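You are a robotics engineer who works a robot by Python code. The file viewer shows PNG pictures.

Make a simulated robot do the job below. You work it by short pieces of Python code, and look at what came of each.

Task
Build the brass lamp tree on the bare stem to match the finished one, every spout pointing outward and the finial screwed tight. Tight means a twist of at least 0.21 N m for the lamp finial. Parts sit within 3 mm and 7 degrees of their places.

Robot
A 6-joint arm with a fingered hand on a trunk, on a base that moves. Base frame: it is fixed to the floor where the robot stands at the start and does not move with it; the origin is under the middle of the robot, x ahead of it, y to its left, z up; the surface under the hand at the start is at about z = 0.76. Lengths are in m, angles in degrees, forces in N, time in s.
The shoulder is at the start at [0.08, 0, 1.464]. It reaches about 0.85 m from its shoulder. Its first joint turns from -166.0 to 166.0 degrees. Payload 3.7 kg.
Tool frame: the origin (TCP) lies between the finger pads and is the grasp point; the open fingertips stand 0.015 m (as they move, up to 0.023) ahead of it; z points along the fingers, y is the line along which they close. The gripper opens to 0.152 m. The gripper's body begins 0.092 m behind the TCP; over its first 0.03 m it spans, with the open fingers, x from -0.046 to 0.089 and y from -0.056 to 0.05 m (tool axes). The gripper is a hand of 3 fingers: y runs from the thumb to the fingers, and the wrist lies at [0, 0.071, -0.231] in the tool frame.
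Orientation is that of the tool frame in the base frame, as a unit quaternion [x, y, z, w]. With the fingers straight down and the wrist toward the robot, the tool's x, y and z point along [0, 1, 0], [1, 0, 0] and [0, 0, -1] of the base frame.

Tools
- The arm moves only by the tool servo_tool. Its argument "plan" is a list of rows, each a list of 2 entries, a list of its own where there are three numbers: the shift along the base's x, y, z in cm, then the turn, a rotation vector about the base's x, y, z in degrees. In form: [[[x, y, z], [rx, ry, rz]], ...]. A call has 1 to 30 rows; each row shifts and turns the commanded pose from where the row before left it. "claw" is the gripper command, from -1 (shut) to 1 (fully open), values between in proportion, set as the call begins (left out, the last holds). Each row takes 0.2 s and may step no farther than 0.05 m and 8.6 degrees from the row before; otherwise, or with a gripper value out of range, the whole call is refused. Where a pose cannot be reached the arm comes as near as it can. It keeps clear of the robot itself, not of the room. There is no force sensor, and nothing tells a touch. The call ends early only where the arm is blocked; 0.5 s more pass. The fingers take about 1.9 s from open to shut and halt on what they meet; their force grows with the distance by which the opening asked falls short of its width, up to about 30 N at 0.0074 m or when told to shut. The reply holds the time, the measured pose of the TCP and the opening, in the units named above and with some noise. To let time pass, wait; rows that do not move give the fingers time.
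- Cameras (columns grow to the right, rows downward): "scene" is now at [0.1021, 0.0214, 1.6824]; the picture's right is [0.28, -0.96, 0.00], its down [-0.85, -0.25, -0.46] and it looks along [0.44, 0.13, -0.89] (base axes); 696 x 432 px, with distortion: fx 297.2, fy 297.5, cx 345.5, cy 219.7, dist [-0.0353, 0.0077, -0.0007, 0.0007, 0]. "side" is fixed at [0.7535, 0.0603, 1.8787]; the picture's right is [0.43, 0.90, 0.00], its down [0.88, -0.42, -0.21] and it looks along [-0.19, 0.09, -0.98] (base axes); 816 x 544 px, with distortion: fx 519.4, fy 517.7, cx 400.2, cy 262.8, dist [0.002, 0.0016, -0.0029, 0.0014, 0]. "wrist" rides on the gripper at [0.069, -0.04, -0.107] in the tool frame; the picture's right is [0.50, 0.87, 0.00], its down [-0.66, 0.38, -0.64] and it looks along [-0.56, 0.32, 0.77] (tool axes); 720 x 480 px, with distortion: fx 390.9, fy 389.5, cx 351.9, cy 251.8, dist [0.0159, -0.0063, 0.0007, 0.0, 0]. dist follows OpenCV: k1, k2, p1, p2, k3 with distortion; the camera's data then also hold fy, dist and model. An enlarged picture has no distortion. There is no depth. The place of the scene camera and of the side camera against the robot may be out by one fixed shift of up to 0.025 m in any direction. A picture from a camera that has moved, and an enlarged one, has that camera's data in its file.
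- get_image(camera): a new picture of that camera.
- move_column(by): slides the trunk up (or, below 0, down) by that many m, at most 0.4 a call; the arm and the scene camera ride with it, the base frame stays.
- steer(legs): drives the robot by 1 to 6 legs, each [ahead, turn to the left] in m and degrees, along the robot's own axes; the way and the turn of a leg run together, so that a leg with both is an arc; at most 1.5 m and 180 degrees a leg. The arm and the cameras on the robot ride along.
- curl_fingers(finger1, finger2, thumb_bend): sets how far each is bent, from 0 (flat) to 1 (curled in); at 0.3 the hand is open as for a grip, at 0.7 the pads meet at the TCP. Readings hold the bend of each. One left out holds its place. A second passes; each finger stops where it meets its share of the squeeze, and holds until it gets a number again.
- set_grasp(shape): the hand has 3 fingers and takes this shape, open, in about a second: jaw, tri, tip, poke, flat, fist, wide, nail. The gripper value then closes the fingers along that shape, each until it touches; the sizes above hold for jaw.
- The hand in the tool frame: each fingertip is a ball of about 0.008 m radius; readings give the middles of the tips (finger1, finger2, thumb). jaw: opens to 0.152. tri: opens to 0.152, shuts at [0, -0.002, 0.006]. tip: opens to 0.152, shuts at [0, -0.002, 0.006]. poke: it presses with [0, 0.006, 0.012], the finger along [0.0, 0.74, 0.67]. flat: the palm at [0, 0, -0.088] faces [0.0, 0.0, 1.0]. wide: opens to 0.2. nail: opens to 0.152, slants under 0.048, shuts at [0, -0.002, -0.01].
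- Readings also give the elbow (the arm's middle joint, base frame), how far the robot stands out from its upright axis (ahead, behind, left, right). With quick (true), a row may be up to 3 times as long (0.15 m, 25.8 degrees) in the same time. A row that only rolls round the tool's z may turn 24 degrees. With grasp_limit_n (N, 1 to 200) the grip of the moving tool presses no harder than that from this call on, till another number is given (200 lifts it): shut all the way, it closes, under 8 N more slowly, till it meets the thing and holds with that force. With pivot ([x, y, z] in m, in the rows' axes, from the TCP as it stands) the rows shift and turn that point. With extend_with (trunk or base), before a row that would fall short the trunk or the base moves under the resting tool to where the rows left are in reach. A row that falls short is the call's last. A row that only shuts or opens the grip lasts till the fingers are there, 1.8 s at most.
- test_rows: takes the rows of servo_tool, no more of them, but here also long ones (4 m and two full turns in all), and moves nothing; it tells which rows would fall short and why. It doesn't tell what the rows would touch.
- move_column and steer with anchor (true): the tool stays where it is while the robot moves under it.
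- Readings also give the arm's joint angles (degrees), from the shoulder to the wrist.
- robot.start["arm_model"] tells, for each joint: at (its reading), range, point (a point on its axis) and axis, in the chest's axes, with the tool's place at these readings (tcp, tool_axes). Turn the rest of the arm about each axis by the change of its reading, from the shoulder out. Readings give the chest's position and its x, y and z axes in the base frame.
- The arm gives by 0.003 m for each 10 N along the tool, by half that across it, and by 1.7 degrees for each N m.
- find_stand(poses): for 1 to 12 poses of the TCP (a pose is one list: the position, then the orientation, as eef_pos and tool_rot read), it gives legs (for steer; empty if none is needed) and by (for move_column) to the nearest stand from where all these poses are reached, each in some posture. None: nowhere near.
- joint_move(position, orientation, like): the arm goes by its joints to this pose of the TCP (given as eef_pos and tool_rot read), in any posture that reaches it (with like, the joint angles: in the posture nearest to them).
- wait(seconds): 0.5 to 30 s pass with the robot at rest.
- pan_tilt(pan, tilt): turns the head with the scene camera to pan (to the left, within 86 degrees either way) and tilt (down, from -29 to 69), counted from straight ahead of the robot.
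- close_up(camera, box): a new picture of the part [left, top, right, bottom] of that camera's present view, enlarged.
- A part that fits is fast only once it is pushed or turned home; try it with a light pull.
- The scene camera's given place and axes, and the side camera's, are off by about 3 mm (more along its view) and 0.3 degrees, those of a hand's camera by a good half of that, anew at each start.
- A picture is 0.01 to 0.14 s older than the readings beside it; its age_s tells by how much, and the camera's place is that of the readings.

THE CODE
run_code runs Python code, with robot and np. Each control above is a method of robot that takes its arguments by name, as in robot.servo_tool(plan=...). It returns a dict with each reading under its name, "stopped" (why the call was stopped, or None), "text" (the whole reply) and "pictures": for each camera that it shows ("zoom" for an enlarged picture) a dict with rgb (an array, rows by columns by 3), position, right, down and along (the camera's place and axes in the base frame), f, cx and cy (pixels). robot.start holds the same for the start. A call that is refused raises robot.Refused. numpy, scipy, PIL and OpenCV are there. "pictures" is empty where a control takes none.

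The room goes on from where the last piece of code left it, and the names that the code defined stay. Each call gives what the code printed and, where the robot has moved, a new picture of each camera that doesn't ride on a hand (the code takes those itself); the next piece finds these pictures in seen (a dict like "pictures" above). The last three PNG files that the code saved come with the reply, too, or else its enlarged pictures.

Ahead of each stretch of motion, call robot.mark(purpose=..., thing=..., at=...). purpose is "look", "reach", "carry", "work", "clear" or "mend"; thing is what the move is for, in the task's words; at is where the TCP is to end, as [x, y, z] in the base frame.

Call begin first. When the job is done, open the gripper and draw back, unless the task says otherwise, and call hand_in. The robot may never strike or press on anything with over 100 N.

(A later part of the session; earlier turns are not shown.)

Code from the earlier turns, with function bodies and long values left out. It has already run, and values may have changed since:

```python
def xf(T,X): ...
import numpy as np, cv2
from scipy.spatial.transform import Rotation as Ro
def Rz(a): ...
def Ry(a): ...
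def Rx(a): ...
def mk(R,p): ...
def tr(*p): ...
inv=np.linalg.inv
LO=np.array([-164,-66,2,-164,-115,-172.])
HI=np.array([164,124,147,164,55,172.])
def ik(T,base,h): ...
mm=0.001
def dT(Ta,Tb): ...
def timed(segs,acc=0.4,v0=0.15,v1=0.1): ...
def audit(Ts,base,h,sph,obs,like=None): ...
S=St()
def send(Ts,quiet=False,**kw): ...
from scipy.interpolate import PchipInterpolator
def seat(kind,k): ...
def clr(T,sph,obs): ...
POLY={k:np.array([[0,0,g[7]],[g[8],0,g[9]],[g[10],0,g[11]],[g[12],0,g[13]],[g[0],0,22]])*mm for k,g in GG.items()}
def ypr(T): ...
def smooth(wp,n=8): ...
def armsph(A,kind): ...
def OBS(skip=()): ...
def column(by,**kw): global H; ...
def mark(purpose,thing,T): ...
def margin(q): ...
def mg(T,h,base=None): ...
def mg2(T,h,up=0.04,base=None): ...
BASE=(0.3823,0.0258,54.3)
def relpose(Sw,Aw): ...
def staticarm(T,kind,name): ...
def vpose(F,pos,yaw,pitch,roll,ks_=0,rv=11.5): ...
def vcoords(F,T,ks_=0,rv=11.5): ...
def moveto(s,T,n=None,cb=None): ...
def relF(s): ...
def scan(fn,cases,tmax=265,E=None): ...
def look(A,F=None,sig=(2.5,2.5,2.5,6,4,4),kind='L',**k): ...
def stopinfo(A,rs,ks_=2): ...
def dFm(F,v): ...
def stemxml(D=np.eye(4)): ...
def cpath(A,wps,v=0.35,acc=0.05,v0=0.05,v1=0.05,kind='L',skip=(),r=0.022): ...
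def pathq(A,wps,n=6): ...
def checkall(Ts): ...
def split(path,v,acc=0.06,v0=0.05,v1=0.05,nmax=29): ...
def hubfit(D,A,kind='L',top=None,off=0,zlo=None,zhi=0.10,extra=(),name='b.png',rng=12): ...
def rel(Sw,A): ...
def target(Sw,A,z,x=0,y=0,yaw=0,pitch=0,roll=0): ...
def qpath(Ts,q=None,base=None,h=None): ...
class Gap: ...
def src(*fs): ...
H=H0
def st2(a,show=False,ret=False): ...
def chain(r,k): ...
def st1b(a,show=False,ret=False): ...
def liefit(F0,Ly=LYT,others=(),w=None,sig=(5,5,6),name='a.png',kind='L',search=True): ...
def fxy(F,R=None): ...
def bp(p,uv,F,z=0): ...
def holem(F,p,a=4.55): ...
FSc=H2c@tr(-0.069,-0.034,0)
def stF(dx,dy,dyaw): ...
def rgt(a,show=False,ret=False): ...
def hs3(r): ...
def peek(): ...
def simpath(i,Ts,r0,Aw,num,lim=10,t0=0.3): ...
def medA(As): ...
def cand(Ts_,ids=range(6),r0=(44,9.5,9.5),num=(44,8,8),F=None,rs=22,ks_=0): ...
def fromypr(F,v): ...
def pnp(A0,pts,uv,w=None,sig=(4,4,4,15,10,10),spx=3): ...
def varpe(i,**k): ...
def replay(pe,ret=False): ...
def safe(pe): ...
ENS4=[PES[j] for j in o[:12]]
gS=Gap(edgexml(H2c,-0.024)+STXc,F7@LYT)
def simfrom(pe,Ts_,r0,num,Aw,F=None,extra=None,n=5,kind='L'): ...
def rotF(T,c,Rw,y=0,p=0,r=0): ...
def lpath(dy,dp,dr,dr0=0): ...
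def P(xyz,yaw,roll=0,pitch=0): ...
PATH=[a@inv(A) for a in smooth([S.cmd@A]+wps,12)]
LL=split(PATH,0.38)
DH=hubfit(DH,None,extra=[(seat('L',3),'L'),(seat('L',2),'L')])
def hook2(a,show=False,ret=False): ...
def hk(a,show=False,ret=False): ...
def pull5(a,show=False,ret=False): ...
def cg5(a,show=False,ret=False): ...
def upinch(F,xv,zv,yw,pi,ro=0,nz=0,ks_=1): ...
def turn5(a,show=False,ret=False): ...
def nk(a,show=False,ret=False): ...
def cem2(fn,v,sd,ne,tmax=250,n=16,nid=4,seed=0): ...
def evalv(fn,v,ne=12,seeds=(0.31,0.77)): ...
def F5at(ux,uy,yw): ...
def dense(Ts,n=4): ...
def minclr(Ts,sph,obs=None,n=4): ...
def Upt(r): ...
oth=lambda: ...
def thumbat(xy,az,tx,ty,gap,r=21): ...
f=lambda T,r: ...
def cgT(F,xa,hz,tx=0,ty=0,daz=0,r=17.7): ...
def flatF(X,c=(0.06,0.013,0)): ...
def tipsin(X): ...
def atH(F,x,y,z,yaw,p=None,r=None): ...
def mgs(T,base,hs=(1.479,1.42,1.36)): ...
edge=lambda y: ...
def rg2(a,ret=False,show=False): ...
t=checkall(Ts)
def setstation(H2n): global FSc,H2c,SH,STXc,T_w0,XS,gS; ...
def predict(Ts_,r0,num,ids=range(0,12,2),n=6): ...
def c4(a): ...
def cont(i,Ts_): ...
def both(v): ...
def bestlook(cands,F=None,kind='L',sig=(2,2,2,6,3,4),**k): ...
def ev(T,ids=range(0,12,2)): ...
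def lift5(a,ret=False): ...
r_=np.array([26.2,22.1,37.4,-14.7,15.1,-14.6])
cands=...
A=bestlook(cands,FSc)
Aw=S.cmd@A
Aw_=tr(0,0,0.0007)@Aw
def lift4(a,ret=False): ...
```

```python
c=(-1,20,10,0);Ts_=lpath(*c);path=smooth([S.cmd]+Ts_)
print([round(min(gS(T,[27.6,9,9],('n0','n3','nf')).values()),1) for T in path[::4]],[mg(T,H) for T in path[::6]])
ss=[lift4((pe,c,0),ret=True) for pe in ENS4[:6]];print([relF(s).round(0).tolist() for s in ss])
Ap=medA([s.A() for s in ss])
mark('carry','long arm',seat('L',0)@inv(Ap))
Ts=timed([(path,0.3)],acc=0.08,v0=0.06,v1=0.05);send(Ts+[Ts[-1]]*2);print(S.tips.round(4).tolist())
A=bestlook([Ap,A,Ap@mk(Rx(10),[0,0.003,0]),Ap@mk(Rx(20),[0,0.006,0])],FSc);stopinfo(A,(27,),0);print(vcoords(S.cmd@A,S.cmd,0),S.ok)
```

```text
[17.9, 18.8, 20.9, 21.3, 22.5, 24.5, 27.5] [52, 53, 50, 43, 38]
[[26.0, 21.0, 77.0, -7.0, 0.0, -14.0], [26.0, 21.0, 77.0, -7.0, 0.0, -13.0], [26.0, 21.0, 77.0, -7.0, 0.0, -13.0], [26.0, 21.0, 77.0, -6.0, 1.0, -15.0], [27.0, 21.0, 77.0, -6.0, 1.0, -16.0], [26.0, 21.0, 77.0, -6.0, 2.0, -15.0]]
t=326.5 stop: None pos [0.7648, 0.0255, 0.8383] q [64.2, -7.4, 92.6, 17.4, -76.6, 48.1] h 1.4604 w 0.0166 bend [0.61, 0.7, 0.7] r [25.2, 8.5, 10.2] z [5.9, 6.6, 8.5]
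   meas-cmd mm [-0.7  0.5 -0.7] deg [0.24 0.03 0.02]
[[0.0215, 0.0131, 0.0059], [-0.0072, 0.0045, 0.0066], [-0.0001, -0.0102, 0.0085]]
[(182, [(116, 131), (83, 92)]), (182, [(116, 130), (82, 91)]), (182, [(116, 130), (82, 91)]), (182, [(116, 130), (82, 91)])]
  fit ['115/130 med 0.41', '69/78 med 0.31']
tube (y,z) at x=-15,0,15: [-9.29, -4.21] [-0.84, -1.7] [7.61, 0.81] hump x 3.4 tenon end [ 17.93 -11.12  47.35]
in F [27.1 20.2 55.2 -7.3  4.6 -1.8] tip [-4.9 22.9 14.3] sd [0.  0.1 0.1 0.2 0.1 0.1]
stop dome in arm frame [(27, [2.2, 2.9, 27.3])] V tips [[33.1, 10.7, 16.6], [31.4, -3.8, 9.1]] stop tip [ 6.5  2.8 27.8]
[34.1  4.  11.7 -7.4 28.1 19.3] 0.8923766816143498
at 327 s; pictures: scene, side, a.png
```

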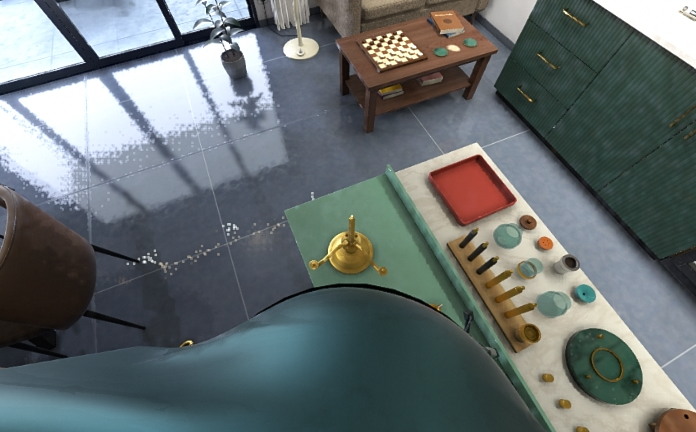

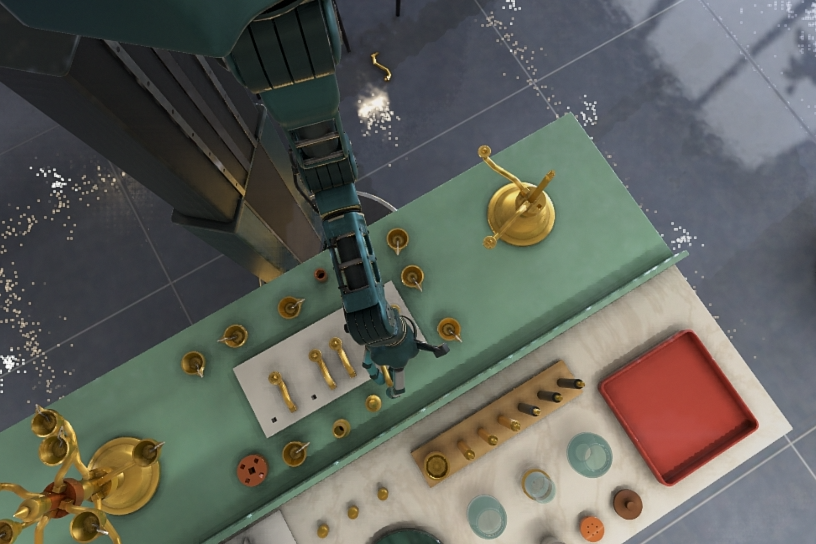

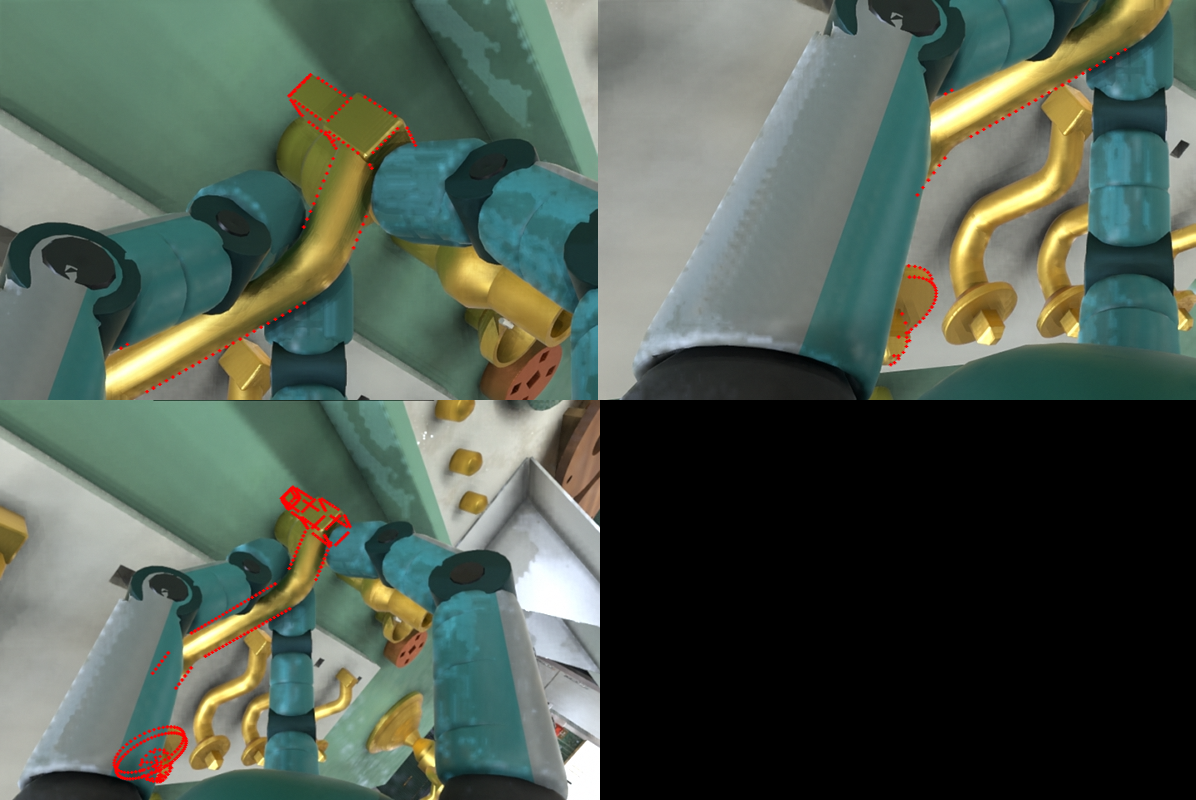

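```python
A_pick=A.copy();EXTRA=[]
for k in(1,0):
    T=DH@seat('L',k)@inv(A);print(k,[(h_,[mg(tr(0,0,z)@T,h_) for z in(0,0.03,0.06)]) for h_ in(1.479,1.46,1.44,1.42,1.40,1.38)]);print(np.round(ik(T,BASE,H)[0],0))
print(S.q)
Aw=S.cmd@A
def hold(a):
    pe,mu,nz=a;s=simfrom(pe,[],[25.2,9,9.5],[25.2,8,8],Aw@tr(0,nz*mm*0.5,0.0003));s.step(0.2);A1=s.A();b=xf(inv(A1),s.tips()[0]*mm)[0]*1000;s.m.geom_friction[:,0]=mu
    for v in([0.02,0,0],[0,0.02,0],[-0.02,-0.02,0],[0,0.02,0.0],[0,-0.02,0]): moveto(s,tr(*v)@s.Tc,2)
    s.step(0.2);d=np.abs(relpose(A1,s.A())[3:]).max();return np.r_[d<2,d<5,d<15,1,b,relpose(A,A1),d]
scan(hold,[1.1,0.6,0.35,0.2],E=ENS4)
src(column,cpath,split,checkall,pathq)
```

```text
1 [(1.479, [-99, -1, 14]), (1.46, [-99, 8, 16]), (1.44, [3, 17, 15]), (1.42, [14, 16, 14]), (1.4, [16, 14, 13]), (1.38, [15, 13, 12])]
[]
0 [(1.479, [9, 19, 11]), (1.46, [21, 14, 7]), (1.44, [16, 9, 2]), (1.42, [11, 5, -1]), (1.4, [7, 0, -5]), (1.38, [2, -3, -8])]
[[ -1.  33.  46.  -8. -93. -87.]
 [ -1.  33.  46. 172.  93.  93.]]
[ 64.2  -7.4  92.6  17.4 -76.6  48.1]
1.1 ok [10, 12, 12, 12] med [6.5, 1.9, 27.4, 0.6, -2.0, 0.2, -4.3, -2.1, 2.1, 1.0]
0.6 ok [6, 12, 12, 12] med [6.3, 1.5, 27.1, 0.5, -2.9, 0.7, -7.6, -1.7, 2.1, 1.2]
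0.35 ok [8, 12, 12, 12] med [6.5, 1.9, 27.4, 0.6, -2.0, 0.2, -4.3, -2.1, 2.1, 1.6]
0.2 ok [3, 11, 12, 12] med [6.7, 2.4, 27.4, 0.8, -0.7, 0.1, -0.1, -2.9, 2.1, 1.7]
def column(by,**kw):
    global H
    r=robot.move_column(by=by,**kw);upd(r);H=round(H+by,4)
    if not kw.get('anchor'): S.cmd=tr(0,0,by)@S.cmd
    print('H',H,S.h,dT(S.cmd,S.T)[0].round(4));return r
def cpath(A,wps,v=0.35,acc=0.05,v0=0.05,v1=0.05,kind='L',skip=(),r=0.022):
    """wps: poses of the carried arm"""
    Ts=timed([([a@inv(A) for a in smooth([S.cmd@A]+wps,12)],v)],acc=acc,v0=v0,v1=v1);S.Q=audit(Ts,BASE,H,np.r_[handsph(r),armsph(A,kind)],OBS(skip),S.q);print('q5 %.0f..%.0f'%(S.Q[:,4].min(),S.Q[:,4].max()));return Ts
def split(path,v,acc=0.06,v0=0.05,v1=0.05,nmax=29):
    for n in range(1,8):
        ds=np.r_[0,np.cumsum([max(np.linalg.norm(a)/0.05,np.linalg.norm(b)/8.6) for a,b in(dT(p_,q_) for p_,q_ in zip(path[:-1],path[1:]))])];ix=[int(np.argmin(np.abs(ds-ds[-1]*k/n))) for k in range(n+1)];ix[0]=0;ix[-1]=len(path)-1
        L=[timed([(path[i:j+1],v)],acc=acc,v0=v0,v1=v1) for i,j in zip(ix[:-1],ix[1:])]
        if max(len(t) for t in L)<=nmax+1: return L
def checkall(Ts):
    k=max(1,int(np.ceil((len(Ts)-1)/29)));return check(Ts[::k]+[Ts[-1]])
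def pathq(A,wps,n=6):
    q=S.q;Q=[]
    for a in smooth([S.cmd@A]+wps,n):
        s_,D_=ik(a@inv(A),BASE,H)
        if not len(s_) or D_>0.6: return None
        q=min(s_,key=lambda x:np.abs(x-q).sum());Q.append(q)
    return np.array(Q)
at 327 s; pictures: none, as the robot has not moved
```

```python
Aw=S.cmd@A;y0=ypr(Aw)[0]%360;S0=DH@seat('L',0);y1=ypr(S0)[0]%360;print(y0,y1,Aw[:3,3],S0[:3,3])
gs=Gap(stemxml(DH)+staticarm(DH@seat('L',3),'L','n3')+staticarm(DH@seat('L',2),'L','n2'),S0)
for z in(40,20,10,0): print(z,gs(dFm(S0,[0,0,z])@S0@inv(A),[25.2,9,9.5],('ns','n3','n2')))
res=[]
for p1 in((0.74,0.16),(0.70,0.16),(0.66,0.16),(0.78,0.18)):
  for p2 in((0.62,0.32),(0.66,0.34),(0.70,0.36)):
    for ya,yb in((130,60),(110,50),(150,80),(100,40)):
      for z2 in(0.88,0.91):
        wps=[P(Aw[:3,3]+[-0.004,0.015,0.035],y0-6,0,2),P([*p1,z2],ya,0,1),P([*p2,z2],yb,0,0),S0@tr(0.032,-0.010,0.036+(z2-0.88)*0.5),S0@tr(0.008,0,0.028)]
        Q=pathq(A,wps,5)
        if Q is None: continue
        sph=np.r_[hs3([25,9,9]),armsph(A,'L')];c=min(clr(a@inv(A),sph,[o for o in OBS() if o[0][:2] in('L3','L2','a0','c0','c1','c3','fi')])[0] for a in smooth([Aw]+wps,6))
        res.append((round(min(margin(q) for q in Q)),c,round(np.abs(Q[:,4]).min()),round(Q[:,1].min()),round(np.abs(np.diff(Q,axis=0)).sum()),p1,p2,ya,yb,z2))
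res.sort(key=lambda a:-min(a[0],a[1],a[2]));[print(r) for r in res[:12]];print([o[0] for o in OBS()])
```

```text
176.7 20.5 [0.7986 0.025  0.8203] [0.5905 0.4584 0.8617]
40 {'ns': 2.0, 'n3': 30.0, 'n2': 30.0}
20 {'ns': 2.0, 'n3': 29.8, 'n2': 30.0}
10 {'ns': 2.0, 'n3': 23.0, 'n2': 30.0}
0 {'ns': 2.0, 'n3': 18.0, 'n2': 30.0}
(-4, np.float64(22.5), 77, -7, 819, (0.74, 0.16), (0.66, 0.34), 130, 60, 0.91)
(-4, np.float64(22.5), 77, -7, 851, (0.74, 0.16), (0.7, 0.36), 130, 60, 0.91)
(-4, np.float64(22.5), 77, -7, 845, (0.74, 0.16), (0.7, 0.36), 100, 40, 0.88)
(-4, np.float64(7.5), 77, -18, 943, (0.66, 0.16), (0.7, 0.36), 150, 80, 0.91)
(-4, np.float64(22.5), 77, -9, 879, (0.66, 0.16), (0.7, 0.36), 100, 40, 0.88)
(-4, np.float64(22.5), 77, -7, 818, (0.78, 0.18), (0.66, 0.34), 130, 60, 0.88)
(-4, np.float64(22.5), 77, -7, 860, (0.78, 0.18), (0.7, 0.36), 130, 60, 0.88)
(-4, np.float64(22.5), 77, -7, 857, (0.78, 0.18), (0.7, 0.36), 150, 80, 0.91)
(-5, np.float64(-4.2), 77, -7, 821, (0.74, 0.16), (0.62, 0.32), 100, 40, 0.91)
(-5, np.float64(22.5), 77, -7, 816, (0.74, 0.16), (0.66, 0.34), 100, 40, 0.88)
(-5, np.float64(9.7), 77, -9, 832, (0.7, 0.16), (0.66, 0.34), 130, 60, 0.88)
(-5, np.float64(22.5), 77, -9, 832, (0.7, 0.16), (0.66, 0.34), 130, 60, 0.91)
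['table', 'lip', 'back', 'easel', 'rack', 'refU', 'refC', 'refcup94', 'refarm94', 'refsp94', 'refcup184', 'refarm184', 'refsp184', 'refcup4', 'refarm4', 'refsp4', 'c0', 'sp0', 'c1', 'sp1', 'c2', 'sp2', 'c3', 'sp3', 'c4', 'sp4', 'c5', 'sp5', 'c6', 'sp6', 'c7', 'sp7', 'a0t0', 'a0t1', 'a0t2', 'a0d', 'a0p', 'a0b', 'a3t0', 'a3t1', 'a3t2', 'a3d', 'a3p', 'a3b', 'a4t0', 'a4t1', 'a4t2', 'a4d', 'a4p', 'a4b', 'a6t0', 'a6t1', 'a6t2', 'a6d', 'a6p', 'a6b', 'hc', 'bal', 'fin', 'slv', 'foot', 'dome', 'collar', 'stem', 'stud', 'hubB', 'L3t0', 'L3t1', 'L3t2', 'L3d', 'L3p', 'L3b', 'L2t0', 'L2t1', 'L2t2', 'L2d', 'L2p', 'L2b']
at 327 s; pictures: none, as the robot has not moved
```

```python
for yw in(170,150,130,110,90,70,50,30):
    print(yw,[[mg(P([x,y,0.875],yw)@inv(A),H) for x in(0.62,0.70,0.78,0.84)] for y in(0.1,0.2,0.3,0.4,0.5)])
print(mg(P([0.74,0.3,0.88],90,-5,0)@inv(A),H),mg(P([0.74,0.3,0.88],90,5,0)@inv(A),H),mg(P([0.74,0.3,0.88],90,0,-5)@inv(A),H),mg(P([0.74,0.3,0.88],90,0,5)@inv(A),H))
```

```text
170 [[-36, 8, 26, 27], [1, 27, 29, 31], [30, 31, 33, 36], [28, 36, 40, 27], [24, 16, -99, -99]]
150 [[-18, 18, 30, 31], [20, 30, 32, 35], [15, 28, 36, 41], [9, 19, 27, -99], [2, -99, -99, -99]]
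130 [[1, 30, 32, 35], [8, 21, 29, 33], [0, 9, 17, 21], [-7, 0, -2, -99], [-99, -99, -99, -99]]
110 [[10, 19, 24, 27], [-5, 4, 10, 13], [0, -7, -1, -99], [8, 2, -99, -99], [-99, -99, -99, -99]]
90 [[-3, 3, 6, 7], [3, -4, -7, -5], [14, 7, 4, -99], [24, -99, -99, -99], [-99, -99, -99, -99]]
70 [[0, -3, -5, -4], [16, 10, 7, -99], [20, 23, -99, -99], [24, -99, -99, -99], [-99, -99, -99, -99]]
50 [[13, 10, 10, 0], [15, 21, 24, -99], [16, 25, -99, -99], [24, -99, -99, -99], [-99, -99, -99, -99]]
30 [[15, 19, 26, -99], [12, 18, 21, -99], [12, 20, -99, -99], [18, -99, -99, -99], [-99, -99, -99, -99]]
7 3 2 8
at 327 s; pictures: none, as the robot has not moved
```

```python
def worst(x,y,z,ro=0,pi=0,h_=None): 
    v=[(mg(P([x,y,z],yw,ro,pi)@inv(A),h_ or H),yw) for yw in range(40,171,10)];return min(v)
for z in(0.84,0.86):
    print(z)
    for y in(0.1,0.15,0.2,0.25,0.3,0.35): print(y,[worst(x,y,z)[0] for x in(0.55,0.6,0.65,0.7,0.75,0.8)])
for ro,pi in((0,0),(-5,0),(0,5),(0,-5),(-5,-5),(-8,-5),(-10,0)): print(ro,pi,worst(0.72,0.24,0.845,ro,pi),worst(0.72,0.24,0.845,ro,pi,1.479))
```

```text
0.84
0.1 [-57, -41, -18, -6, -4, -3]
0.15 [-33, -24, -6, -6, -4, -5]
0.2 [-8, -5, -5, -5, -5, -99]
0.25 [-4, -7, -6, -4, -7, -99]
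0.3 [-6, -5, -6, -6, -99, -99]
0.35 [-7, -7, -5, -99, -99, -99]
0.86
0.1 [-60, -44, -20, -5, -4, -4]
0.15 [-35, -25, -7, -5, -5, -6]
0.2 [-10, -6, -6, -4, -6, -7]
0.25 [-5, -7, -7, -5, -7, -99]
0.3 [-5, -4, -5, -7, -4, -99]
0.35 [-7, -7, -6, -4, -99, -99]
0 0 (-7, 100) (-6, 100)
-5 0 (-4, 100) (-3, 100)
0 5 (-4, 100) (-5, 110)
0 -5 (-5, 100) (-6, 100)
-5 -5 (-7, 100) (-6, 100)
-8 -5 (-6, 100) (-5, 100)
-10 0 (-4, 110) (-6, 110)
at 327 s; pictures: none, as the robot has not moved
```

```python
for yw in range(170,19,-10):
    s_,D_=ik(P([0.70,0.25,0.86],yw)@inv(A),BASE,H);print(yw,[q.round(0).astype(int).tolist() for q in s_],round(D_,3))
print(LO,HI)
```

```text
170 [[5, -6, 102, 2, -81, 118], [5, -6, 102, -178, 81, -62]] 0.439
160 [[4, -3, 99, -1, -81, 129], [4, -3, 99, 179, 81, -51]] 0.45
150 [[4, 0, 95, -4, -81, 139], [4, 0, 95, 176, 81, -41]] 0.462
140 [[4, 4, 91, -6, -81, 148], [4, 4, 91, 174, 81, -32]] 0.475
130 [[5, 7, 87, -8, -81, 158], [5, 7, 87, 172, 81, -22]] 0.487
120 [[6, 10, 84, -10, -82, 166], [6, 10, 84, 170, 82, -14]] 0.499
110 [[8, 12, 80, -12, -82, 175], [8, 12, 80, 168, 82, -5]] 0.51
100 [[10, 15, 76, -13, -83, -177], [10, 15, 76, 167, 83, 3]] 0.521
90 [[12, 17, 73, -14, -84, -169], [12, 17, 73, 166, 84, 11]] 0.53
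80 [[15, 19, 70, -15, -85, -161], [15, 19, 70, 165, 85, 19]] 0.537
70 [[17, 21, 67, -15, -86, -154], [17, 21, 67, 165, 86, 26]] 0.543
60 [[19, 22, 65, -15, -87, -146], [19, 22, 65, 165, 87, 34]] 0.547
50 [[22, 23, 64, -15, -89, -139], [22, 23, 64, 165, 89, 41]] 0.549
40 [[25, 23, 64, -15, -91, -132], [25, 23, 64, 165, 91, 48]] 0.55
30 [[27, 22, 65, -14, -93, -125], [27, 22, 65, 166, 93, 55]] 0.548
20 [[30, 21, 66, -13, -95, -118], [30, 21, 66, 167, 95, 62]] 0.545
[-164.  -66.    2. -164. -115. -172.] [164. 124. 147. 164.  55. 172.]
at 327 s; pictures: none, as the robot has not moved
```

```python
for yw in(190,220,250,280,310,340,370):
    print(yw,[[mg(P([x,y,0.88],yw)@inv(A),H) for x in(0.62,0.68,0.74,0.80)] for y in(0.1,0.2,0.3,0.38)])
res=[]
for p1 in((0.76,0.14),(0.72,0.14)):
  for p2 in((0.68,0.26),(0.72,0.26),(0.64,0.26)):
    for p3 in((0.65,0.36),(0.68,0.37)):
     for ya,yb,yc in((220,280,340),(210,260,325),(235,300,355)):
      for z2 in(0.88,0.91):
        wps=[P(Aw[:3,3]+[-0.004,0.015,0.035],y0+8,0,2),P([*p1,z2],ya,0,1),P([*p2,z2],yb,0,0),P([*p3,z2],yc,0,0),S0@tr(0.032,-0.012,0.036+(z2-0.88)*0.5),S0@tr(0.008,0,0.028)]
        Q=pathq(A,wps,4)
        if Q is None: continue
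        sph=np.r_[hs3([25,9,9]),armsph(A,'L')];c=min(clr(a@inv(A),sph,[o for o in OBS() if o[0][:2] in('L3','L2','a0','c0','c1','c3','fi')])[0] for a in smooth([Aw]+wps,5))
        res.append((round(min(margin(q) for q in Q)),c,round(np.abs(Q[:,4]).min()),round(Q[:,1].min()),round(np.abs(np.diff(Q,axis=0)).sum()),p1,p2,p3,ya,yb,yc,z2))
res.sort(key=lambda a:-min(a[0],a[1],a[2])+a[4]/200);[print(r) for r in res[:12]]
```

```text
190 [[-36, 4, 20, 19], [-17, 4, 25, 24], [28, 29, 28, 28], [30, 30, 31, 33]]
220 [[13, 10, 8, 8], [-32, -1, 15, 14], [5, 23, 20, 19], [26, 25, 24, 24]]
250 [[3, 1, 1, 2], [-4, 6, 4, 5], [1, 11, 9, 10], [18, 15, 14, 15]]
280 [[0, 0, 0, 3], [1, 0, 0, 3], [4, 2, 3, 5], [7, 5, 6, 10]]
310 [[2, 2, 5, 10], [0, 0, 2, 8], [0, 0, 3, 9], [1, 2, 6, 14]]
340 [[6, 8, 12, 20], [2, 4, 9, 18], [1, 4, 10, 15], [2, 7, 15, -99]]
370 [[11, 14, 19, 21], [7, 11, 17, 11], [6, 11, 20, -99], [9, 16, -1, -99]]
(-1, np.float64(1.6), 76, -9, 1122, (0.76, 0.14), (0.68, 0.26), (0.68, 0.37), 235, 300, 355, 0.88)
(-1, np.float64(1.7), 76, -15, 1146, (0.72, 0.14), (0.68, 0.26), (0.68, 0.37), 235, 300, 355, 0.88)
(1, np.float64(-1.4), 76, -10, 1137, (0.76, 0.14), (0.72, 0.26), (0.68, 0.37), 235, 300, 355, 0.88)
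(-1, np.float64(-1.9), 76, -16, 1158, (0.72, 0.14), (0.72, 0.26), (0.68, 0.37), 235, 300, 355, 0.88)
(0, np.float64(-4.7), 77, -10, 1104, (0.76, 0.14), (0.72, 0.26), (0.65, 0.36), 235, 300, 355, 0.88)
(0, np.float64(-5.2), 77, -9, 1101, (0.76, 0.14), (0.68, 0.26), (0.65, 0.36), 235, 300, 355, 0.88)
(0, np.float64(-5.4), 77, -15, 1124, (0.72, 0.14), (0.68, 0.26), (0.65, 0.36), 235, 300, 355, 0.88)
(0, np.float64(-5.1), 76, -18, 1197, (0.76, 0.14), (0.64, 0.26), (0.65, 0.36), 220, 280, 340, 0.88)
(-5, np.float64(18.8), 77, -18, 1233, (0.72, 0.14), (0.72, 0.26), (0.65, 0.36), 220, 280, 340, 0.91)
(-6, np.float64(11.9), 77, -9, 1104, (0.76, 0.14), (0.72, 0.26), (0.65, 0.36), 235, 300, 355, 0.91)
(-5, np.float64(-6.1), 77, -12, 1099, (0.76, 0.14), (0.64, 0.26), (0.65, 0.36), 235, 300, 355, 0.88)
(-6, np.float64(16.8), 77, -16, 1127, (0.72, 0.14), (0.72, 0.26), (0.65, 0.36), 235, 300, 355, 0.91)
at 327 s; pictures: none, as the robot has not moved
```

```python
for ro,pi in((0,0),(-6,0),(0,-6),(-6,-6),(-8,-4),(-4,-8)):
    print(ro,pi,[mg(P([0.74,0.26,0.885],yw,ro,pi)@inv(A),H) for yw in(250,270,290,310,330,350)])
res=[]
for p1 in((0.78,0.14),):
  for p2 in((0.75,0.25),(0.72,0.26)):
    for p3 in((0.69,0.35),(0.71,0.36)):
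     for ya,yb,yc in((225,285,340),(235,300,355),(220,275,330)):
      for z2 in(0.885,0.90):
       for ro,pi in((-5,-4),(-6,-6)):
        wps=[P(Aw[:3,3]+[-0.004,0.015,0.04],y0+8,0,2),P([*p1,z2],ya,ro*0.5,pi*0.5),P([*p2,z2],yb,ro,pi),P([*p3,z2+0.005],yc,ro*0.8,pi*0.8),S0@tr(0.036,-0.012,0.040)@mk(Ry(-1)@Rx(-1),[0,0,0]),S0@tr(0.008,0,0.028)]
        Q=pathq(A,wps,4)
        if Q is None: continue
        sph=np.r_[hs3([25,9,9]),armsph(A,'L')];c=min(clr(a@inv(A),sph,[o for o in OBS() if o[0][:2] in('L3','L2','a0','c0','c1','c3','fi')]) for a in smooth([Aw]+wps,5))
        res.append((round(min(margin(q) for q in Q)),c[0],round(np.abs(Q[:,4]).min()),round(Q[:,1].min()),round(np.abs(np.diff(Q,axis=0)).sum()),p1,p2,p3,ya,yb,yc,z2,ro,pi,c[1]))
res.sort(key=lambda a:-min(a[0],a[1]*0.7,a[2])+a[4]/200);[print(r) for r in res[:12]]
```

```text
0 0 [6, 1, 0, 1, 5, 11]
-6 0 [1, -3, -4, -1, 3, 9]
0 -6 [1, -1, -1, 1, 6, 11]
-6 -6 [-2, -6, -5, -2, 2, 8]
-8 -4 [-3, -6, -6, -3, 1, 8]
-4 -8 [-2, -5, -4, -1, 3, 9]
at 327 s; pictures: none, as the robot has not moved
```

```python
for ro,pi in((0,0),(5,0),(0,5),(5,5),(0,8),(3,8)):
    print(ro,pi,[mg(P([0.74,0.26,0.885],yw,ro,pi)@inv(A),H) for yw in(250,270,290,310,330,350)],[mg(P([0.80,0.25,0.87],yw,ro,pi)@inv(A),H) for yw in(250,270,290,310,330,350)])
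for yw in(250,270,290,310,330,350,380):
    s_,D_=ik(P([0.74,0.26,0.885],yw)@inv(A),BASE,H);print(yw,[q.round(0).astype(int).tolist() for q in s_ if q[4]<0],round(D_,3))
for z in(0.85,0.87,0.9):
  for h_ in(1.46,1.479):
    print(z,h_,[[min(mg(P([x,y,z],yw,0,3)@inv(A),h_) for yw in(270,290,310)) for x in(0.68,0.74,0.80,0.84)] for y in(0.1,0.2,0.3,0.38)])
```

```text
0 0 [6, 1, 0, 1, 5, 11] [9, 6, 7, 10, 17, 10]
5 0 [11, 7, 5, 5, 8, 13] [14, 11, 10, 13, 19, 15]
0 5 [10, 4, 1, 2, 6, 12] [13, 8, 8, 12, 12, -99]
5 5 [16, 9, 6, 5, 8, 13] [18, 13, 12, 14, 21, -99]
0 8 [13, 5, 2, 2, 7, 13] [15, 9, 9, 13, 0, -99]
3 8 [16, 8, 4, 4, 8, 14] [18, 12, 11, 14, 6, -99]
250 [[37, -6, 107, 14, -108, 9]] 0.419
270 [[42, -1, 102, 10, -113, -17]] 0.439
290 [[44, 5, 94, 4, -115, -40]] 0.464
310 [[43, 12, 86, -1, -113, -61]] 0.492
330 [[41, 18, 77, -6, -109, -80]] 0.518
350 [[37, 24, 68, -10, -104, -96]] 0.54
380 [[31, 29, 59, -13, -95, -119]] 0.562
0.85 1.46 [[5, 6, 9, 0], [6, 7, 10, 8], [7, 9, 14, 0], [10, 13, 10, -99]]
0.85 1.479 [[10, 11, 14, -99], [10, 11, 15, -99], [11, 14, 17, -99], [14, 18, -1, -99]]
0.87 1.46 [[1, 2, 5, 8], [1, 3, 6, 9], [3, 5, 9, 11], [5, 9, 14, -99]]
0.87 1.479 [[5, 6, 9, 0], [5, 7, 10, 8], [7, 9, 13, 0], [10, 13, 10, -99]]
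0.9 1.46 [[-4, -3, -1, 2], [-4, -3, 0, 2], [-3, 0, 2, 6], [0, 2, 7, 8]]
0.9 1.479 [[0, 0, 3, 6], [0, 0, 3, 6], [0, 3, 7, 10], [3, 6, 11, -1]]
at 327 s; pictures: none, as the robot has not moved
```

```python
res=[]
for p1 in((0.79,0.13),):
  for p2 in((0.79,0.23),(0.78,0.26)):
    for p3 in((0.73,0.33),(0.71,0.35),(0.75,0.31)):
     for ya,yb,yc in((225,280,335),(235,295,345),(220,270,325)):
      for z2 in(0.865,0.875):
       for ro,pi in((2,3),):
        wps=[P(Aw[:3,3]+[-0.002,0.015,0.035],y0+8,0,3),P([*p1,z2],ya,ro*0.5,pi),P([*p2,z2],yb,ro,pi),P([*p3,z2+0.005],yc,ro,pi*0.8),S0@tr(0.036,-0.020,0.034)@mk(Rz(-8)@Ry(1),[0,0,0]),S0@tr(0.008,0,0.028)]
        Q=pathq(A,wps,4)
        if Q is None: continue
        sph=np.r_[hs3([25,9,9]),armsph(A,'L')];c=min(clr(a@inv(A),sph,[o for o in OBS() if o[0][:2] in('L3','L2','a0','a3','c0','c1','c3','fi','li')]) for a in smooth([Aw]+wps,5))
        res.append((round(min(margin(q) for q in Q)),c[0],round(np.abs(Q[:,4]).min()),round(Q[:,1].min()),round(np.abs(np.diff(Q,axis=0)).sum()),p1,p2,p3,ya,yb,yc,z2,ro,pi,c[1]))
res.sort(key=lambda a:-min(a[0],a[1]*0.7,a[2])+a[4]/200);[print(r) for r in res[:12]]
```

```text
(7, np.float64(-2.9), 74, -9, 1191, (0.79, 0.13), (0.78, 0.26), (0.71, 0.35), 225, 280, 335, 0.875, 2, 3, 'L3t1')
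(7, np.float64(-3.3), 74, -9, 1195, (0.79, 0.13), (0.79, 0.23), (0.71, 0.35), 225, 280, 335, 0.875, 2, 3, 'L3t1')
(9, np.float64(-8.4), 73, -9, 1196, (0.79, 0.13), (0.78, 0.26), (0.71, 0.35), 225, 280, 335, 0.865, 2, 3, 'L3t1')
at 327 s; pictures: none, as the robot has not moved
```

```python
sph=np.r_[hs3([25,9,9]),armsph(A,'L')];ob3=[o for o in OBS() if o[0][:2] in('L3','L2','a0','a3','c0','c1','c3','fi','li')]
res=[]
for p3 in((0.735,0.36),(0.72,0.375),(0.71,0.39)):
  for p4 in((0.66,0.43),(0.65,0.44),(0.665,0.42)):
    for ya,yb,yc,yd in((225,275,320,355),(220,270,315,348),(225,280,330,362)):
      for z4 in(0.89,0.905):
        z2=0.872;ro,pi=2,3
        wps=[P(Aw[:3,3]+[-0.002,0.015,0.035],y0+8,0,3),P([0.79,0.13,z2],ya,1,pi),P([0.78,0.26,z2],yb,ro,pi),P([*p3,z2+0.006],yc,ro,pi*0.8),P([*p4,z4],yd,1,1),S0@tr(0.024,-0.002,0.034)@mk(Rz(-3),[0,0,0]),S0@tr(0.008,0,0.028)]
        Q=pathq(A,wps,4)
        if Q is None: continue
        cs=[clr(a@inv(A),sph,ob3) for a in smooth([Aw]+wps,5)];c=min(cs)
        res.append((round(min(margin(q) for q in Q)),c[0],round(np.abs(Q[:,4]).min()),round(Q[:,1].min()),round(np.abs(np.diff(Q,axis=0)).sum()),p3,p4,ya,yb,yc,yd,z4,c[1],cs.index(c),len(cs)))
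res.sort(key=lambda a:-min(a[0],a[1]*0.7,a[2])+a[4]/200);[print(r) for r in res[:12]]
```

```text
(8, np.float64(12.7), 77, -9, 1183, (0.735, 0.36), (0.66, 0.43), 225, 280, 330, 362, 0.905, 'L3t0', 28, 36)
(8, np.float64(19.4), 77, -9, 1199, (0.735, 0.36), (0.665, 0.42), 225, 280, 330, 362, 0.905, 'L3d', 27, 36)
(6, np.float64(8.3), 74, -9, 1096, (0.71, 0.39), (0.665, 0.42), 220, 270, 315, 348, 0.89, 'L3d', 31, 36)
(6, np.float64(7.7), 73, -9, 1102, (0.735, 0.36), (0.665, 0.42), 220, 270, 315, 348, 0.89, 'L3d', 31, 36)
(6, np.float64(7.5), 73, -9, 1100, (0.72, 0.375), (0.665, 0.42), 220, 270, 315, 348, 0.89, 'L3d', 31, 36)
(4, np.float64(6.1), 77, -9, 1037, (0.71, 0.39), (0.65, 0.44), 225, 275, 320, 355, 0.905, 'L3p', 32, 36)
(4, np.float64(6.2), 77, -9, 1039, (0.72, 0.375), (0.65, 0.44), 225, 275, 320, 355, 0.905, 'L3p', 32, 36)
(4, np.float64(6.3), 77, -9, 1041, (0.735, 0.36), (0.65, 0.44), 225, 275, 320, 355, 0.905, 'L3p', 32, 36)
(3, np.float64(15.0), 76, -9, 1085, (0.71, 0.39), (0.665, 0.42), 220, 270, 315, 348, 0.905, 'L3d', 31, 36)
(3, np.float64(13.7), 76, -9, 1089, (0.72, 0.375), (0.665, 0.42), 220, 270, 315, 348, 0.905, 'L3d', 31, 36)
(3, np.float64(13.5), 75, -9, 1092, (0.735, 0.36), (0.665, 0.42), 220, 270, 315, 348, 0.905, 'L3d', 31, 36)
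(3, np.float64(16.9), 77, -9, 1139, (0.71, 0.39), (0.65, 0.44), 220, 270, 315, 348, 0.905, 'L3t0', 32, 36)
at 327 s; pictures: none, as the robot has not moved
```

```python
z2=0.872;ro,pi=2,3
wps=[P(Aw[:3,3]+[-0.002,0.015,0.035],y0+8,0,3),P([0.79,0.13,z2],225,1,pi),P([0.78,0.26,z2],280,ro,pi),P([0.733,0.358,z2+0.006],330,ro,pi*0.8),P([0.665,0.42,0.903],362,1,1),S0@tr(0.024,-0.002,0.034)@mk(Rz(-3),[0,0,0]),S0@tr(0.008,0,0.028)]
Ts=cpath(A,wps,v=0.38,r=0.022);t=checkall(Ts)
PATH=[a@inv(A) for a in smooth([S.cmd@A]+wps,12)];LL=split(PATH,0.38);print([len(t_) for t_ in LL])
print([min(gs(T,[25.2,9,9.5],('ns','n3','n2')).values()) for T in PATH[-40::3]])
if 'every row' in t:
    mark('carry','long arm',S0@inv(A))
    send(LL[0]+[LL[0][-1]]);print(S.tips.round(4).tolist())
    A=look(A,None,new=True,search=False);stopinfo(A,(),0);print('change',relpose(A_pick,A).round(1),ypr(S.cmd@A))
```

```text
Traceback (most recent call last):
  File "code481", line 3, in <module>
    Ts=cpath(A,wps,v=0.38,r=0.022);t=checkall(Ts)
  File "code318", line 5, in cpath
    Ts=timed([([a@inv(A) for a in smooth([S.cmd@A]+wps,12)],v)],acc=acc,v0=v0,v1=v1);S.Q=audit(Ts,BASE,H,np.r_[handsph(r),armsph(A,kind)],OBS(skip),S.q);print('q5 %.0f..%.0f'%(S.Q[:,4].min(),S.Q[:,4].max()));return Ts
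                                                                                         ~~~~~^^^^^^^^^^^^^^^^^^^^^^^^^^^^^^^^^^^^^^^^^^^^^^^^^^^^^^^^^^
RuntimeError: limits [ -9.  29.  60. -16. -79. 177.]
at 327 s; pictures: none, as the robot has not moved
```

```python
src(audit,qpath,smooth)
PATH=[a@inv(A) for a in smooth([S.cmd@A]+wps,12)]
Q=pathq(A,wps,12)
for i in range(0,len(Q),3): print(i,Q[i].round(0),(PATH[i]@A)[:3,3].round(3),ypr(PATH[i]@A))
```

```text
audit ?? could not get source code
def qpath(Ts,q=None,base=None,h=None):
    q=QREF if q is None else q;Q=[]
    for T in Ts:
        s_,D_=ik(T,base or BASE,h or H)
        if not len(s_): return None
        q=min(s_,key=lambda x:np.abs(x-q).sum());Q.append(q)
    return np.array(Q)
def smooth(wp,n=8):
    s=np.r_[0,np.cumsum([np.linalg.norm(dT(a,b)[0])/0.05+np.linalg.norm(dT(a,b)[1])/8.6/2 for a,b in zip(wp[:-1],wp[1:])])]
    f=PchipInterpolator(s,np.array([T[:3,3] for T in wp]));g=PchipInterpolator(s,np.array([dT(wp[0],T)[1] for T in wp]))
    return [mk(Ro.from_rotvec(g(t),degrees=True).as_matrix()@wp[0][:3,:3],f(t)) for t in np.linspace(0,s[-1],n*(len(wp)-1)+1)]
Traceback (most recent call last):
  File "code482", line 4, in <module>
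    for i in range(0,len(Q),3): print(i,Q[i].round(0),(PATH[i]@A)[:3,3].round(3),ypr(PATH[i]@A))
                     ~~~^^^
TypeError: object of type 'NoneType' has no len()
at 327 s; pictures: none, as the robot has not moved
```

```python
def smooth(wp,n=8):
    s=np.r_[0,np.cumsum([np.linalg.norm(dT(a,b)[0])/0.05+np.linalg.norm(dT(a,b)[1])/8.6/2+1e-6 for a,b in zip(wp[:-1],wp[1:])])];V=[np.zeros(3)]
    for T in wp[1:]:
        v=dT(wp[0],T)[1];n_=np.linalg.norm(v);V.append(v if n_<90 else min((v,v*(n_-360)/n_),key=lambda x:np.linalg.norm(x-V[-1])))
    f=PchipInterpolator(s,np.array([T[:3,3] for T in wp]));g=PchipInterpolator(s,np.array(V))
    return [mk(Ro.from_rotvec(g(t),degrees=True).as_matrix()@wp[0][:3,:3],f(t)) for t in np.linspace(0,s[-1],n*(len(wp)-1)+1)]
res=[]
for p3 in((0.735,0.355),(0.72,0.375)):
  for p4 in((0.66,0.43),(0.675,0.42)):
    for ya,yb,yc,yd in((225,275,320,355),(225,280,330,362),(230,290,338,368)):
      for z4 in(0.89,0.90):
        z2=0.872
        wps=[P(Aw[:3,3]+[-0.002,0.015,0.035],y0+8,0,3),P([0.79,0.13,z2],ya,1,3),P([0.78,0.26,z2],yb,2,3),P([*p3,z2+0.006],yc,2,2.4),P([*p4,z4],yd,1,1),S0@tr(0.026,-0.004,0.034)@mk(Rz(-3),[0,0,0]),S0@tr(0.008,0,0.028)]
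        Q=pathq(A,wps,5)
        if Q is None: continue
        cs=[clr(a@inv(A),sph,ob3) for a in smooth([Aw]+wps,5)];c=min(cs)
        res.append((round(min(margin(q) for q in Q)),c[0],round(np.abs(Q[:,4]).min()),round(Q[:,1].min()),round(np.abs(np.diff(Q,axis=0)).sum()),p3,p4,ya,yb,yc,yd,z4,c[1],cs.index(c),len(cs)))
res.sort(key=lambda a:-min(a[0],a[1]*0.7,a[2])+a[4]/200);[print(r) for r in res[:12]]
```

```text
(8, np.float64(22.5), 77, -9, 383, (0.735, 0.355), (0.66, 0.43), 225, 275, 320, 355, 0.89, 'L3b', 35, 36)
(8, np.float64(22.5), 77, -9, 383, (0.72, 0.375), (0.66, 0.43), 225, 275, 320, 355, 0.89, 'L3b', 35, 36)
(8, np.float64(22.5), 77, -9, 383, (0.72, 0.375), (0.675, 0.42), 225, 275, 320, 355, 0.89, 'L3b', 35, 36)
(8, np.float64(22.5), 77, -9, 383, (0.72, 0.375), (0.675, 0.42), 225, 275, 320, 355, 0.9, 'L3b', 35, 36)
(8, np.float64(22.5), 77, -9, 384, (0.735, 0.355), (0.66, 0.43), 225, 280, 330, 362, 0.89, 'L3b', 35, 36)
(8, np.float64(22.5), 77, -9, 384, (0.735, 0.355), (0.675, 0.42), 225, 275, 320, 355, 0.89, 'L3b', 35, 36)
(8, np.float64(22.5), 77, -9, 384, (0.735, 0.355), (0.675, 0.42), 225, 275, 320, 355, 0.9, 'L3b', 35, 36)
(8, np.float64(22.5), 77, -9, 384, (0.735, 0.355), (0.675, 0.42), 225, 280, 330, 362, 0.9, 'L3b', 35, 36)
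(8, np.float64(22.5), 77, -9, 384, (0.72, 0.375), (0.66, 0.43), 225, 275, 320, 355, 0.9, 'L3b', 35, 36)
(8, np.float64(22.5), 77, -9, 384, (0.72, 0.375), (0.66, 0.43), 225, 280, 330, 362, 0.89, 'L3b', 35, 36)
(8, np.float64(22.5), 77, -9, 384, (0.72, 0.375), (0.66, 0.43), 225, 280, 330, 362, 0.9, 'L3b', 35, 36)
(8, np.float64(22.5), 77, -9, 384, (0.72, 0.375), (0.675, 0.42), 225, 280, 330, 362, 0.9, 'L3b', 35, 36)
at 327 s; pictures: none, as the robot has not moved
```

```python
wps=[P(Aw[:3,3]+[-0.002,0.015,0.035],y0+8,0,3),P([0.79,0.13,z2],225,1,3),P([0.78,0.26,z2],277,2,3),P([0.725,0.367,z2+0.006],325,2,2.4),P([0.665,0.427,0.892],359,1,1),S0@tr(0.026,-0.004,0.033)@mk(Rz(-3),[0,0,0]),S0@tr(0.008,0,0.028)]
Ts=cpath(A,wps,v=0.38,r=0.022);t=checkall(Ts)
PATH=[a@inv(A) for a in smooth([S.cmd@A]+wps,12)];LL=split(PATH,0.38);print([len(t_) for t_ in LL])
print([min(gs(T,[25.2,9,9.5],('ns','n3','n2')).values()) for T in PATH[-40::3]])
if 'every row' in t:
    mark('carry','long arm',S0@inv(A))
    send(LL[0]+[LL[0][-1]]);print(S.tips.round(4).tolist())
    A=look(A,None,new=True,search=False);stopinfo(A,(),0);print('change',relpose(A_pick,A).round(1),ypr(S.cmd@A))
```

```text
rows 69 margin 8 q4min 50 q2min -9 maxdq 3 tilt 37 zmax 0.916 {'hubB': '8@69', 'stem': '13@69', 'stud': '15@69', 'L3b': '22@69', 'fin': '24@0'}
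q5 -107..-77
test: every row is in reach
[27, 27, 27]
[30.0, 30.0, 30.0, 30.0, 30.0, 30.0, 30.0, 30.0, 30.0, 30.0, 30.0, 30.0, 30.0, 10.0]
t=332.1 stop: None pos [0.7751, 0.1508, 0.891] q [55.4, -3.2, 99.9, 13.9, -104.2, -6.3] h 1.4604 w 0.0166 bend [0.61, 0.7, 0.7] r [25.2, 7.1, 10.2] z [5.9, 5.7, 8.5]
   meas-cmd mm [ 1.1  0.2 -0.7] deg [-0.05 -0.05 -0.14]
[[0.0215, 0.0131, 0.0059], [-0.0062, 0.0035, 0.0057], [-0.0001, -0.0102, 0.0085]]
  fit ['121/129 med 0.32', '69/75 med 0.33']
tube (y,z) at x=-15,0,15: [-9.3, -4.0] [-0.86, -1.57] [7.59, 0.86] hump x 3.4 tenon end [ 18.   -10.98  47.45]
stop dome in arm frame [] V tips [[33.0, 9.1, 17.1], [31.4, -3.8, 9.2]] stop tip [ 6.5  2.9 27.8]
change [-0.1  0.1  0.   0.2  0.2  0.1] [-114.6    3.3    1.6]
at 332 s; pictures: scene, side, a.png
```

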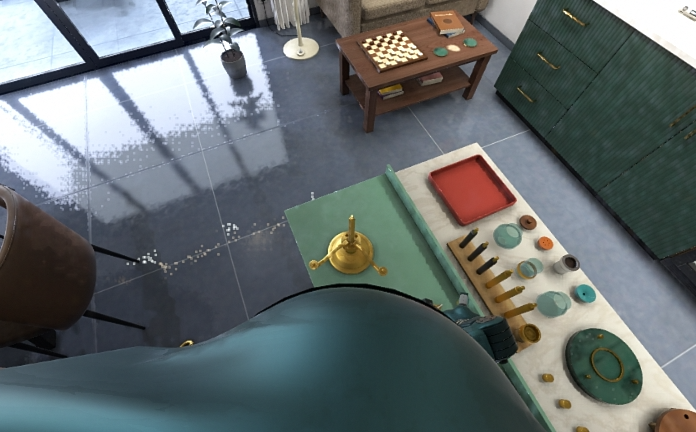

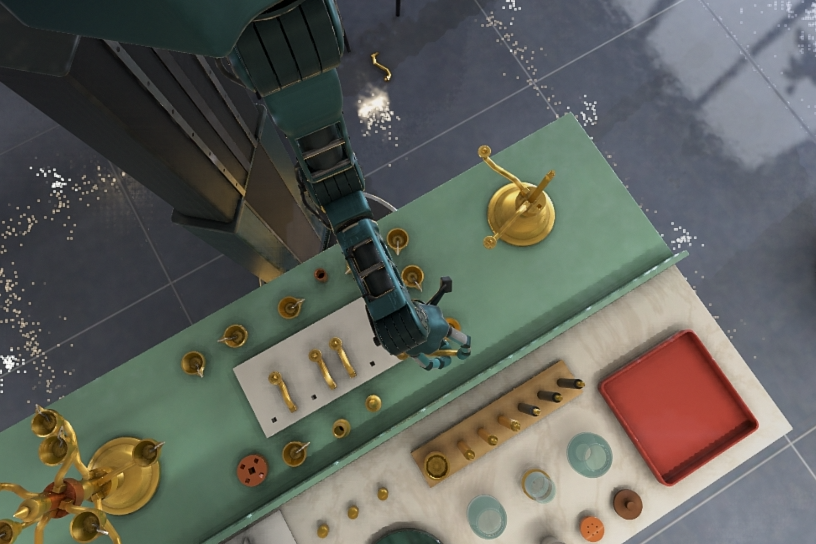

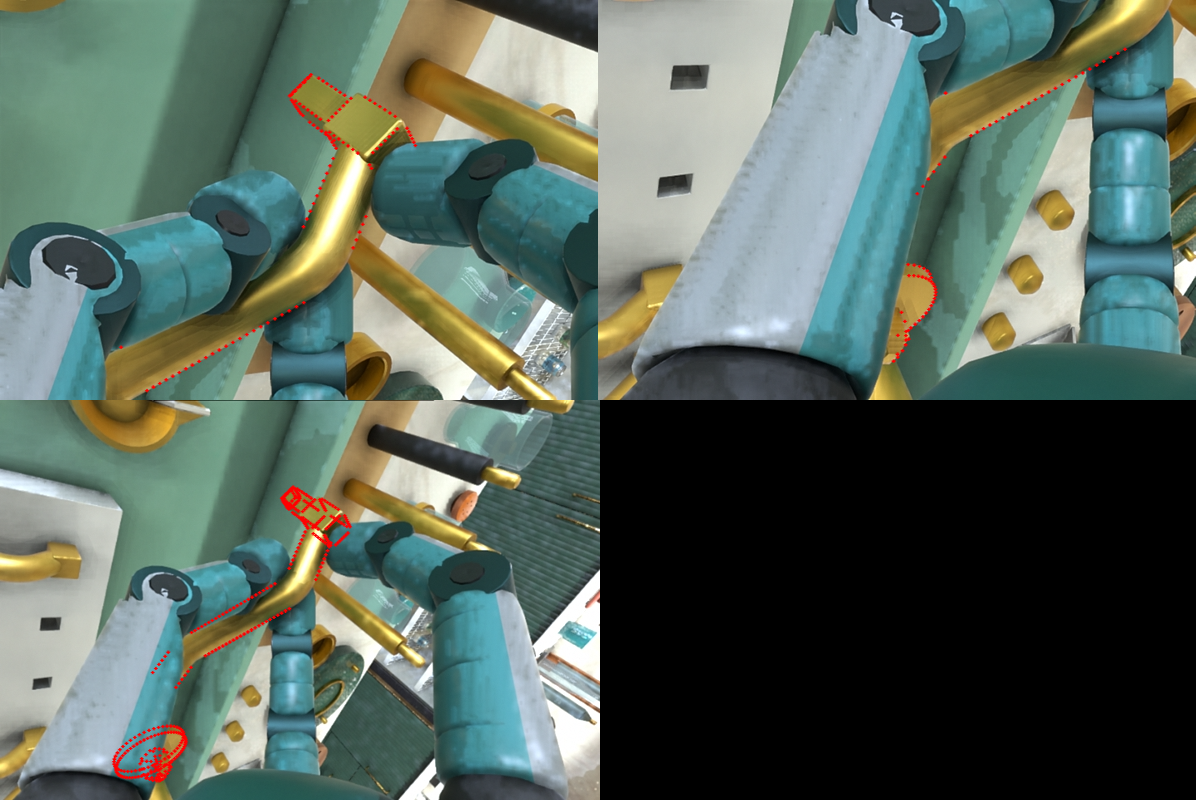

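```python
send(LL[1]);print(S.tips.round(4).tolist())
A1=look(A,None,new=True,search=False);ch=relpose(A_pick,A1);print('change',ch.round(1))
if np.abs(ch).max()<3:
    A=A1;send(LL[2]+[LL[2][-1]]*2);print(S.tips.round(4).tolist())
    A=look(A,None,new=True,search=False);stopinfo(A,(),0);print('change',relpose(A_pick,A).round(1))
    EXL=[(seat('L',3),'L'),(seat('L',2),'L')];D=hubfit(DH,A,extra=EXL);Sw=D@seat('L',0);X=rel(Sw,A)
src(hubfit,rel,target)
```

```text
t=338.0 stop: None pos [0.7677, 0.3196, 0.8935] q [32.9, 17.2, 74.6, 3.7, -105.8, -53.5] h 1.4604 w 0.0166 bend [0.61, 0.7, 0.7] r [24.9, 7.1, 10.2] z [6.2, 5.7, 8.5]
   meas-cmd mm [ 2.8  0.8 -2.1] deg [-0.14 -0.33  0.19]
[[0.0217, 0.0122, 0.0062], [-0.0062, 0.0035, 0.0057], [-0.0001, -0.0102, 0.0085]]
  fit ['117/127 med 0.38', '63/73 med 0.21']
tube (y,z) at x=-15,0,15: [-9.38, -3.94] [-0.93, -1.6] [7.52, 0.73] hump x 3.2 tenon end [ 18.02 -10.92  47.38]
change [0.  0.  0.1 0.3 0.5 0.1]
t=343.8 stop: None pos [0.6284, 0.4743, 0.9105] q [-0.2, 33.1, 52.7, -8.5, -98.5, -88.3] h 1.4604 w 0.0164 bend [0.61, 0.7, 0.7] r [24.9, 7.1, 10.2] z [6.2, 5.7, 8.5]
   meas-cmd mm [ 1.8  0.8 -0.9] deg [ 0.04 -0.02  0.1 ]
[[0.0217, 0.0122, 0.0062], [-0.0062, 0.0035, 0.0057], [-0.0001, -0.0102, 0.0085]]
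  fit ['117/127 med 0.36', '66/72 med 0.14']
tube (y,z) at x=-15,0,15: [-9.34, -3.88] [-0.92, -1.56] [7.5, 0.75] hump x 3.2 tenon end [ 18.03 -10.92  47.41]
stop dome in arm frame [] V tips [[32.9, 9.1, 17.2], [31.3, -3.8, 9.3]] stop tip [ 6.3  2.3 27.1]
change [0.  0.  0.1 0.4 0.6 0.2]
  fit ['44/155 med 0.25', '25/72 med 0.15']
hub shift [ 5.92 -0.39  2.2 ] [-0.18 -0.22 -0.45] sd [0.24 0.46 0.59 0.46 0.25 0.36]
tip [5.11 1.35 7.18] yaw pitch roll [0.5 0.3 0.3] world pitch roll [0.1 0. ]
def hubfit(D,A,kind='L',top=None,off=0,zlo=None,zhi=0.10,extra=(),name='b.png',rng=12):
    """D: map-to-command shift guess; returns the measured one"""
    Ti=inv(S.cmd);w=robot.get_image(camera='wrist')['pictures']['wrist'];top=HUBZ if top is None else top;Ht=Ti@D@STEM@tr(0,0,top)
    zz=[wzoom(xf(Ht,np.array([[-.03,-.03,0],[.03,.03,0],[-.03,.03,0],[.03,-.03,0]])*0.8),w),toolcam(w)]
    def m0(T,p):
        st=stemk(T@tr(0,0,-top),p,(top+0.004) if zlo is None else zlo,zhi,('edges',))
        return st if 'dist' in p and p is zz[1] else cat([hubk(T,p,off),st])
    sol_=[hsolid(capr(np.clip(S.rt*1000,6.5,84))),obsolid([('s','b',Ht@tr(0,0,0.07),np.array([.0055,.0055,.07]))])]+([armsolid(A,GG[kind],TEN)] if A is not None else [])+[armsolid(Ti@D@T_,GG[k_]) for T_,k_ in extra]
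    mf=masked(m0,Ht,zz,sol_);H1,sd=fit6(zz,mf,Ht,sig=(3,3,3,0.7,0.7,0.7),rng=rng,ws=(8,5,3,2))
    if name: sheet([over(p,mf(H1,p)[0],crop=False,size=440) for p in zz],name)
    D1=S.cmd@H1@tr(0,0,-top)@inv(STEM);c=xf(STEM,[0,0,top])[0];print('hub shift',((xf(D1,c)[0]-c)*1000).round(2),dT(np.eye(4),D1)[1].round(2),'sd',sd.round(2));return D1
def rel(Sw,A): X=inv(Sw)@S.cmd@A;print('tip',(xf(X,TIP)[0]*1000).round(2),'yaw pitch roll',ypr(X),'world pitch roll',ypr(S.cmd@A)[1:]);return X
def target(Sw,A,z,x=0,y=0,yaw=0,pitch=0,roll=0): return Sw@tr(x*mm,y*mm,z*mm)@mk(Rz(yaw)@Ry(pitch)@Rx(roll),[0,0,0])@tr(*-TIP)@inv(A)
at 344 s; pictures: scene, side, a.png, b.png
```

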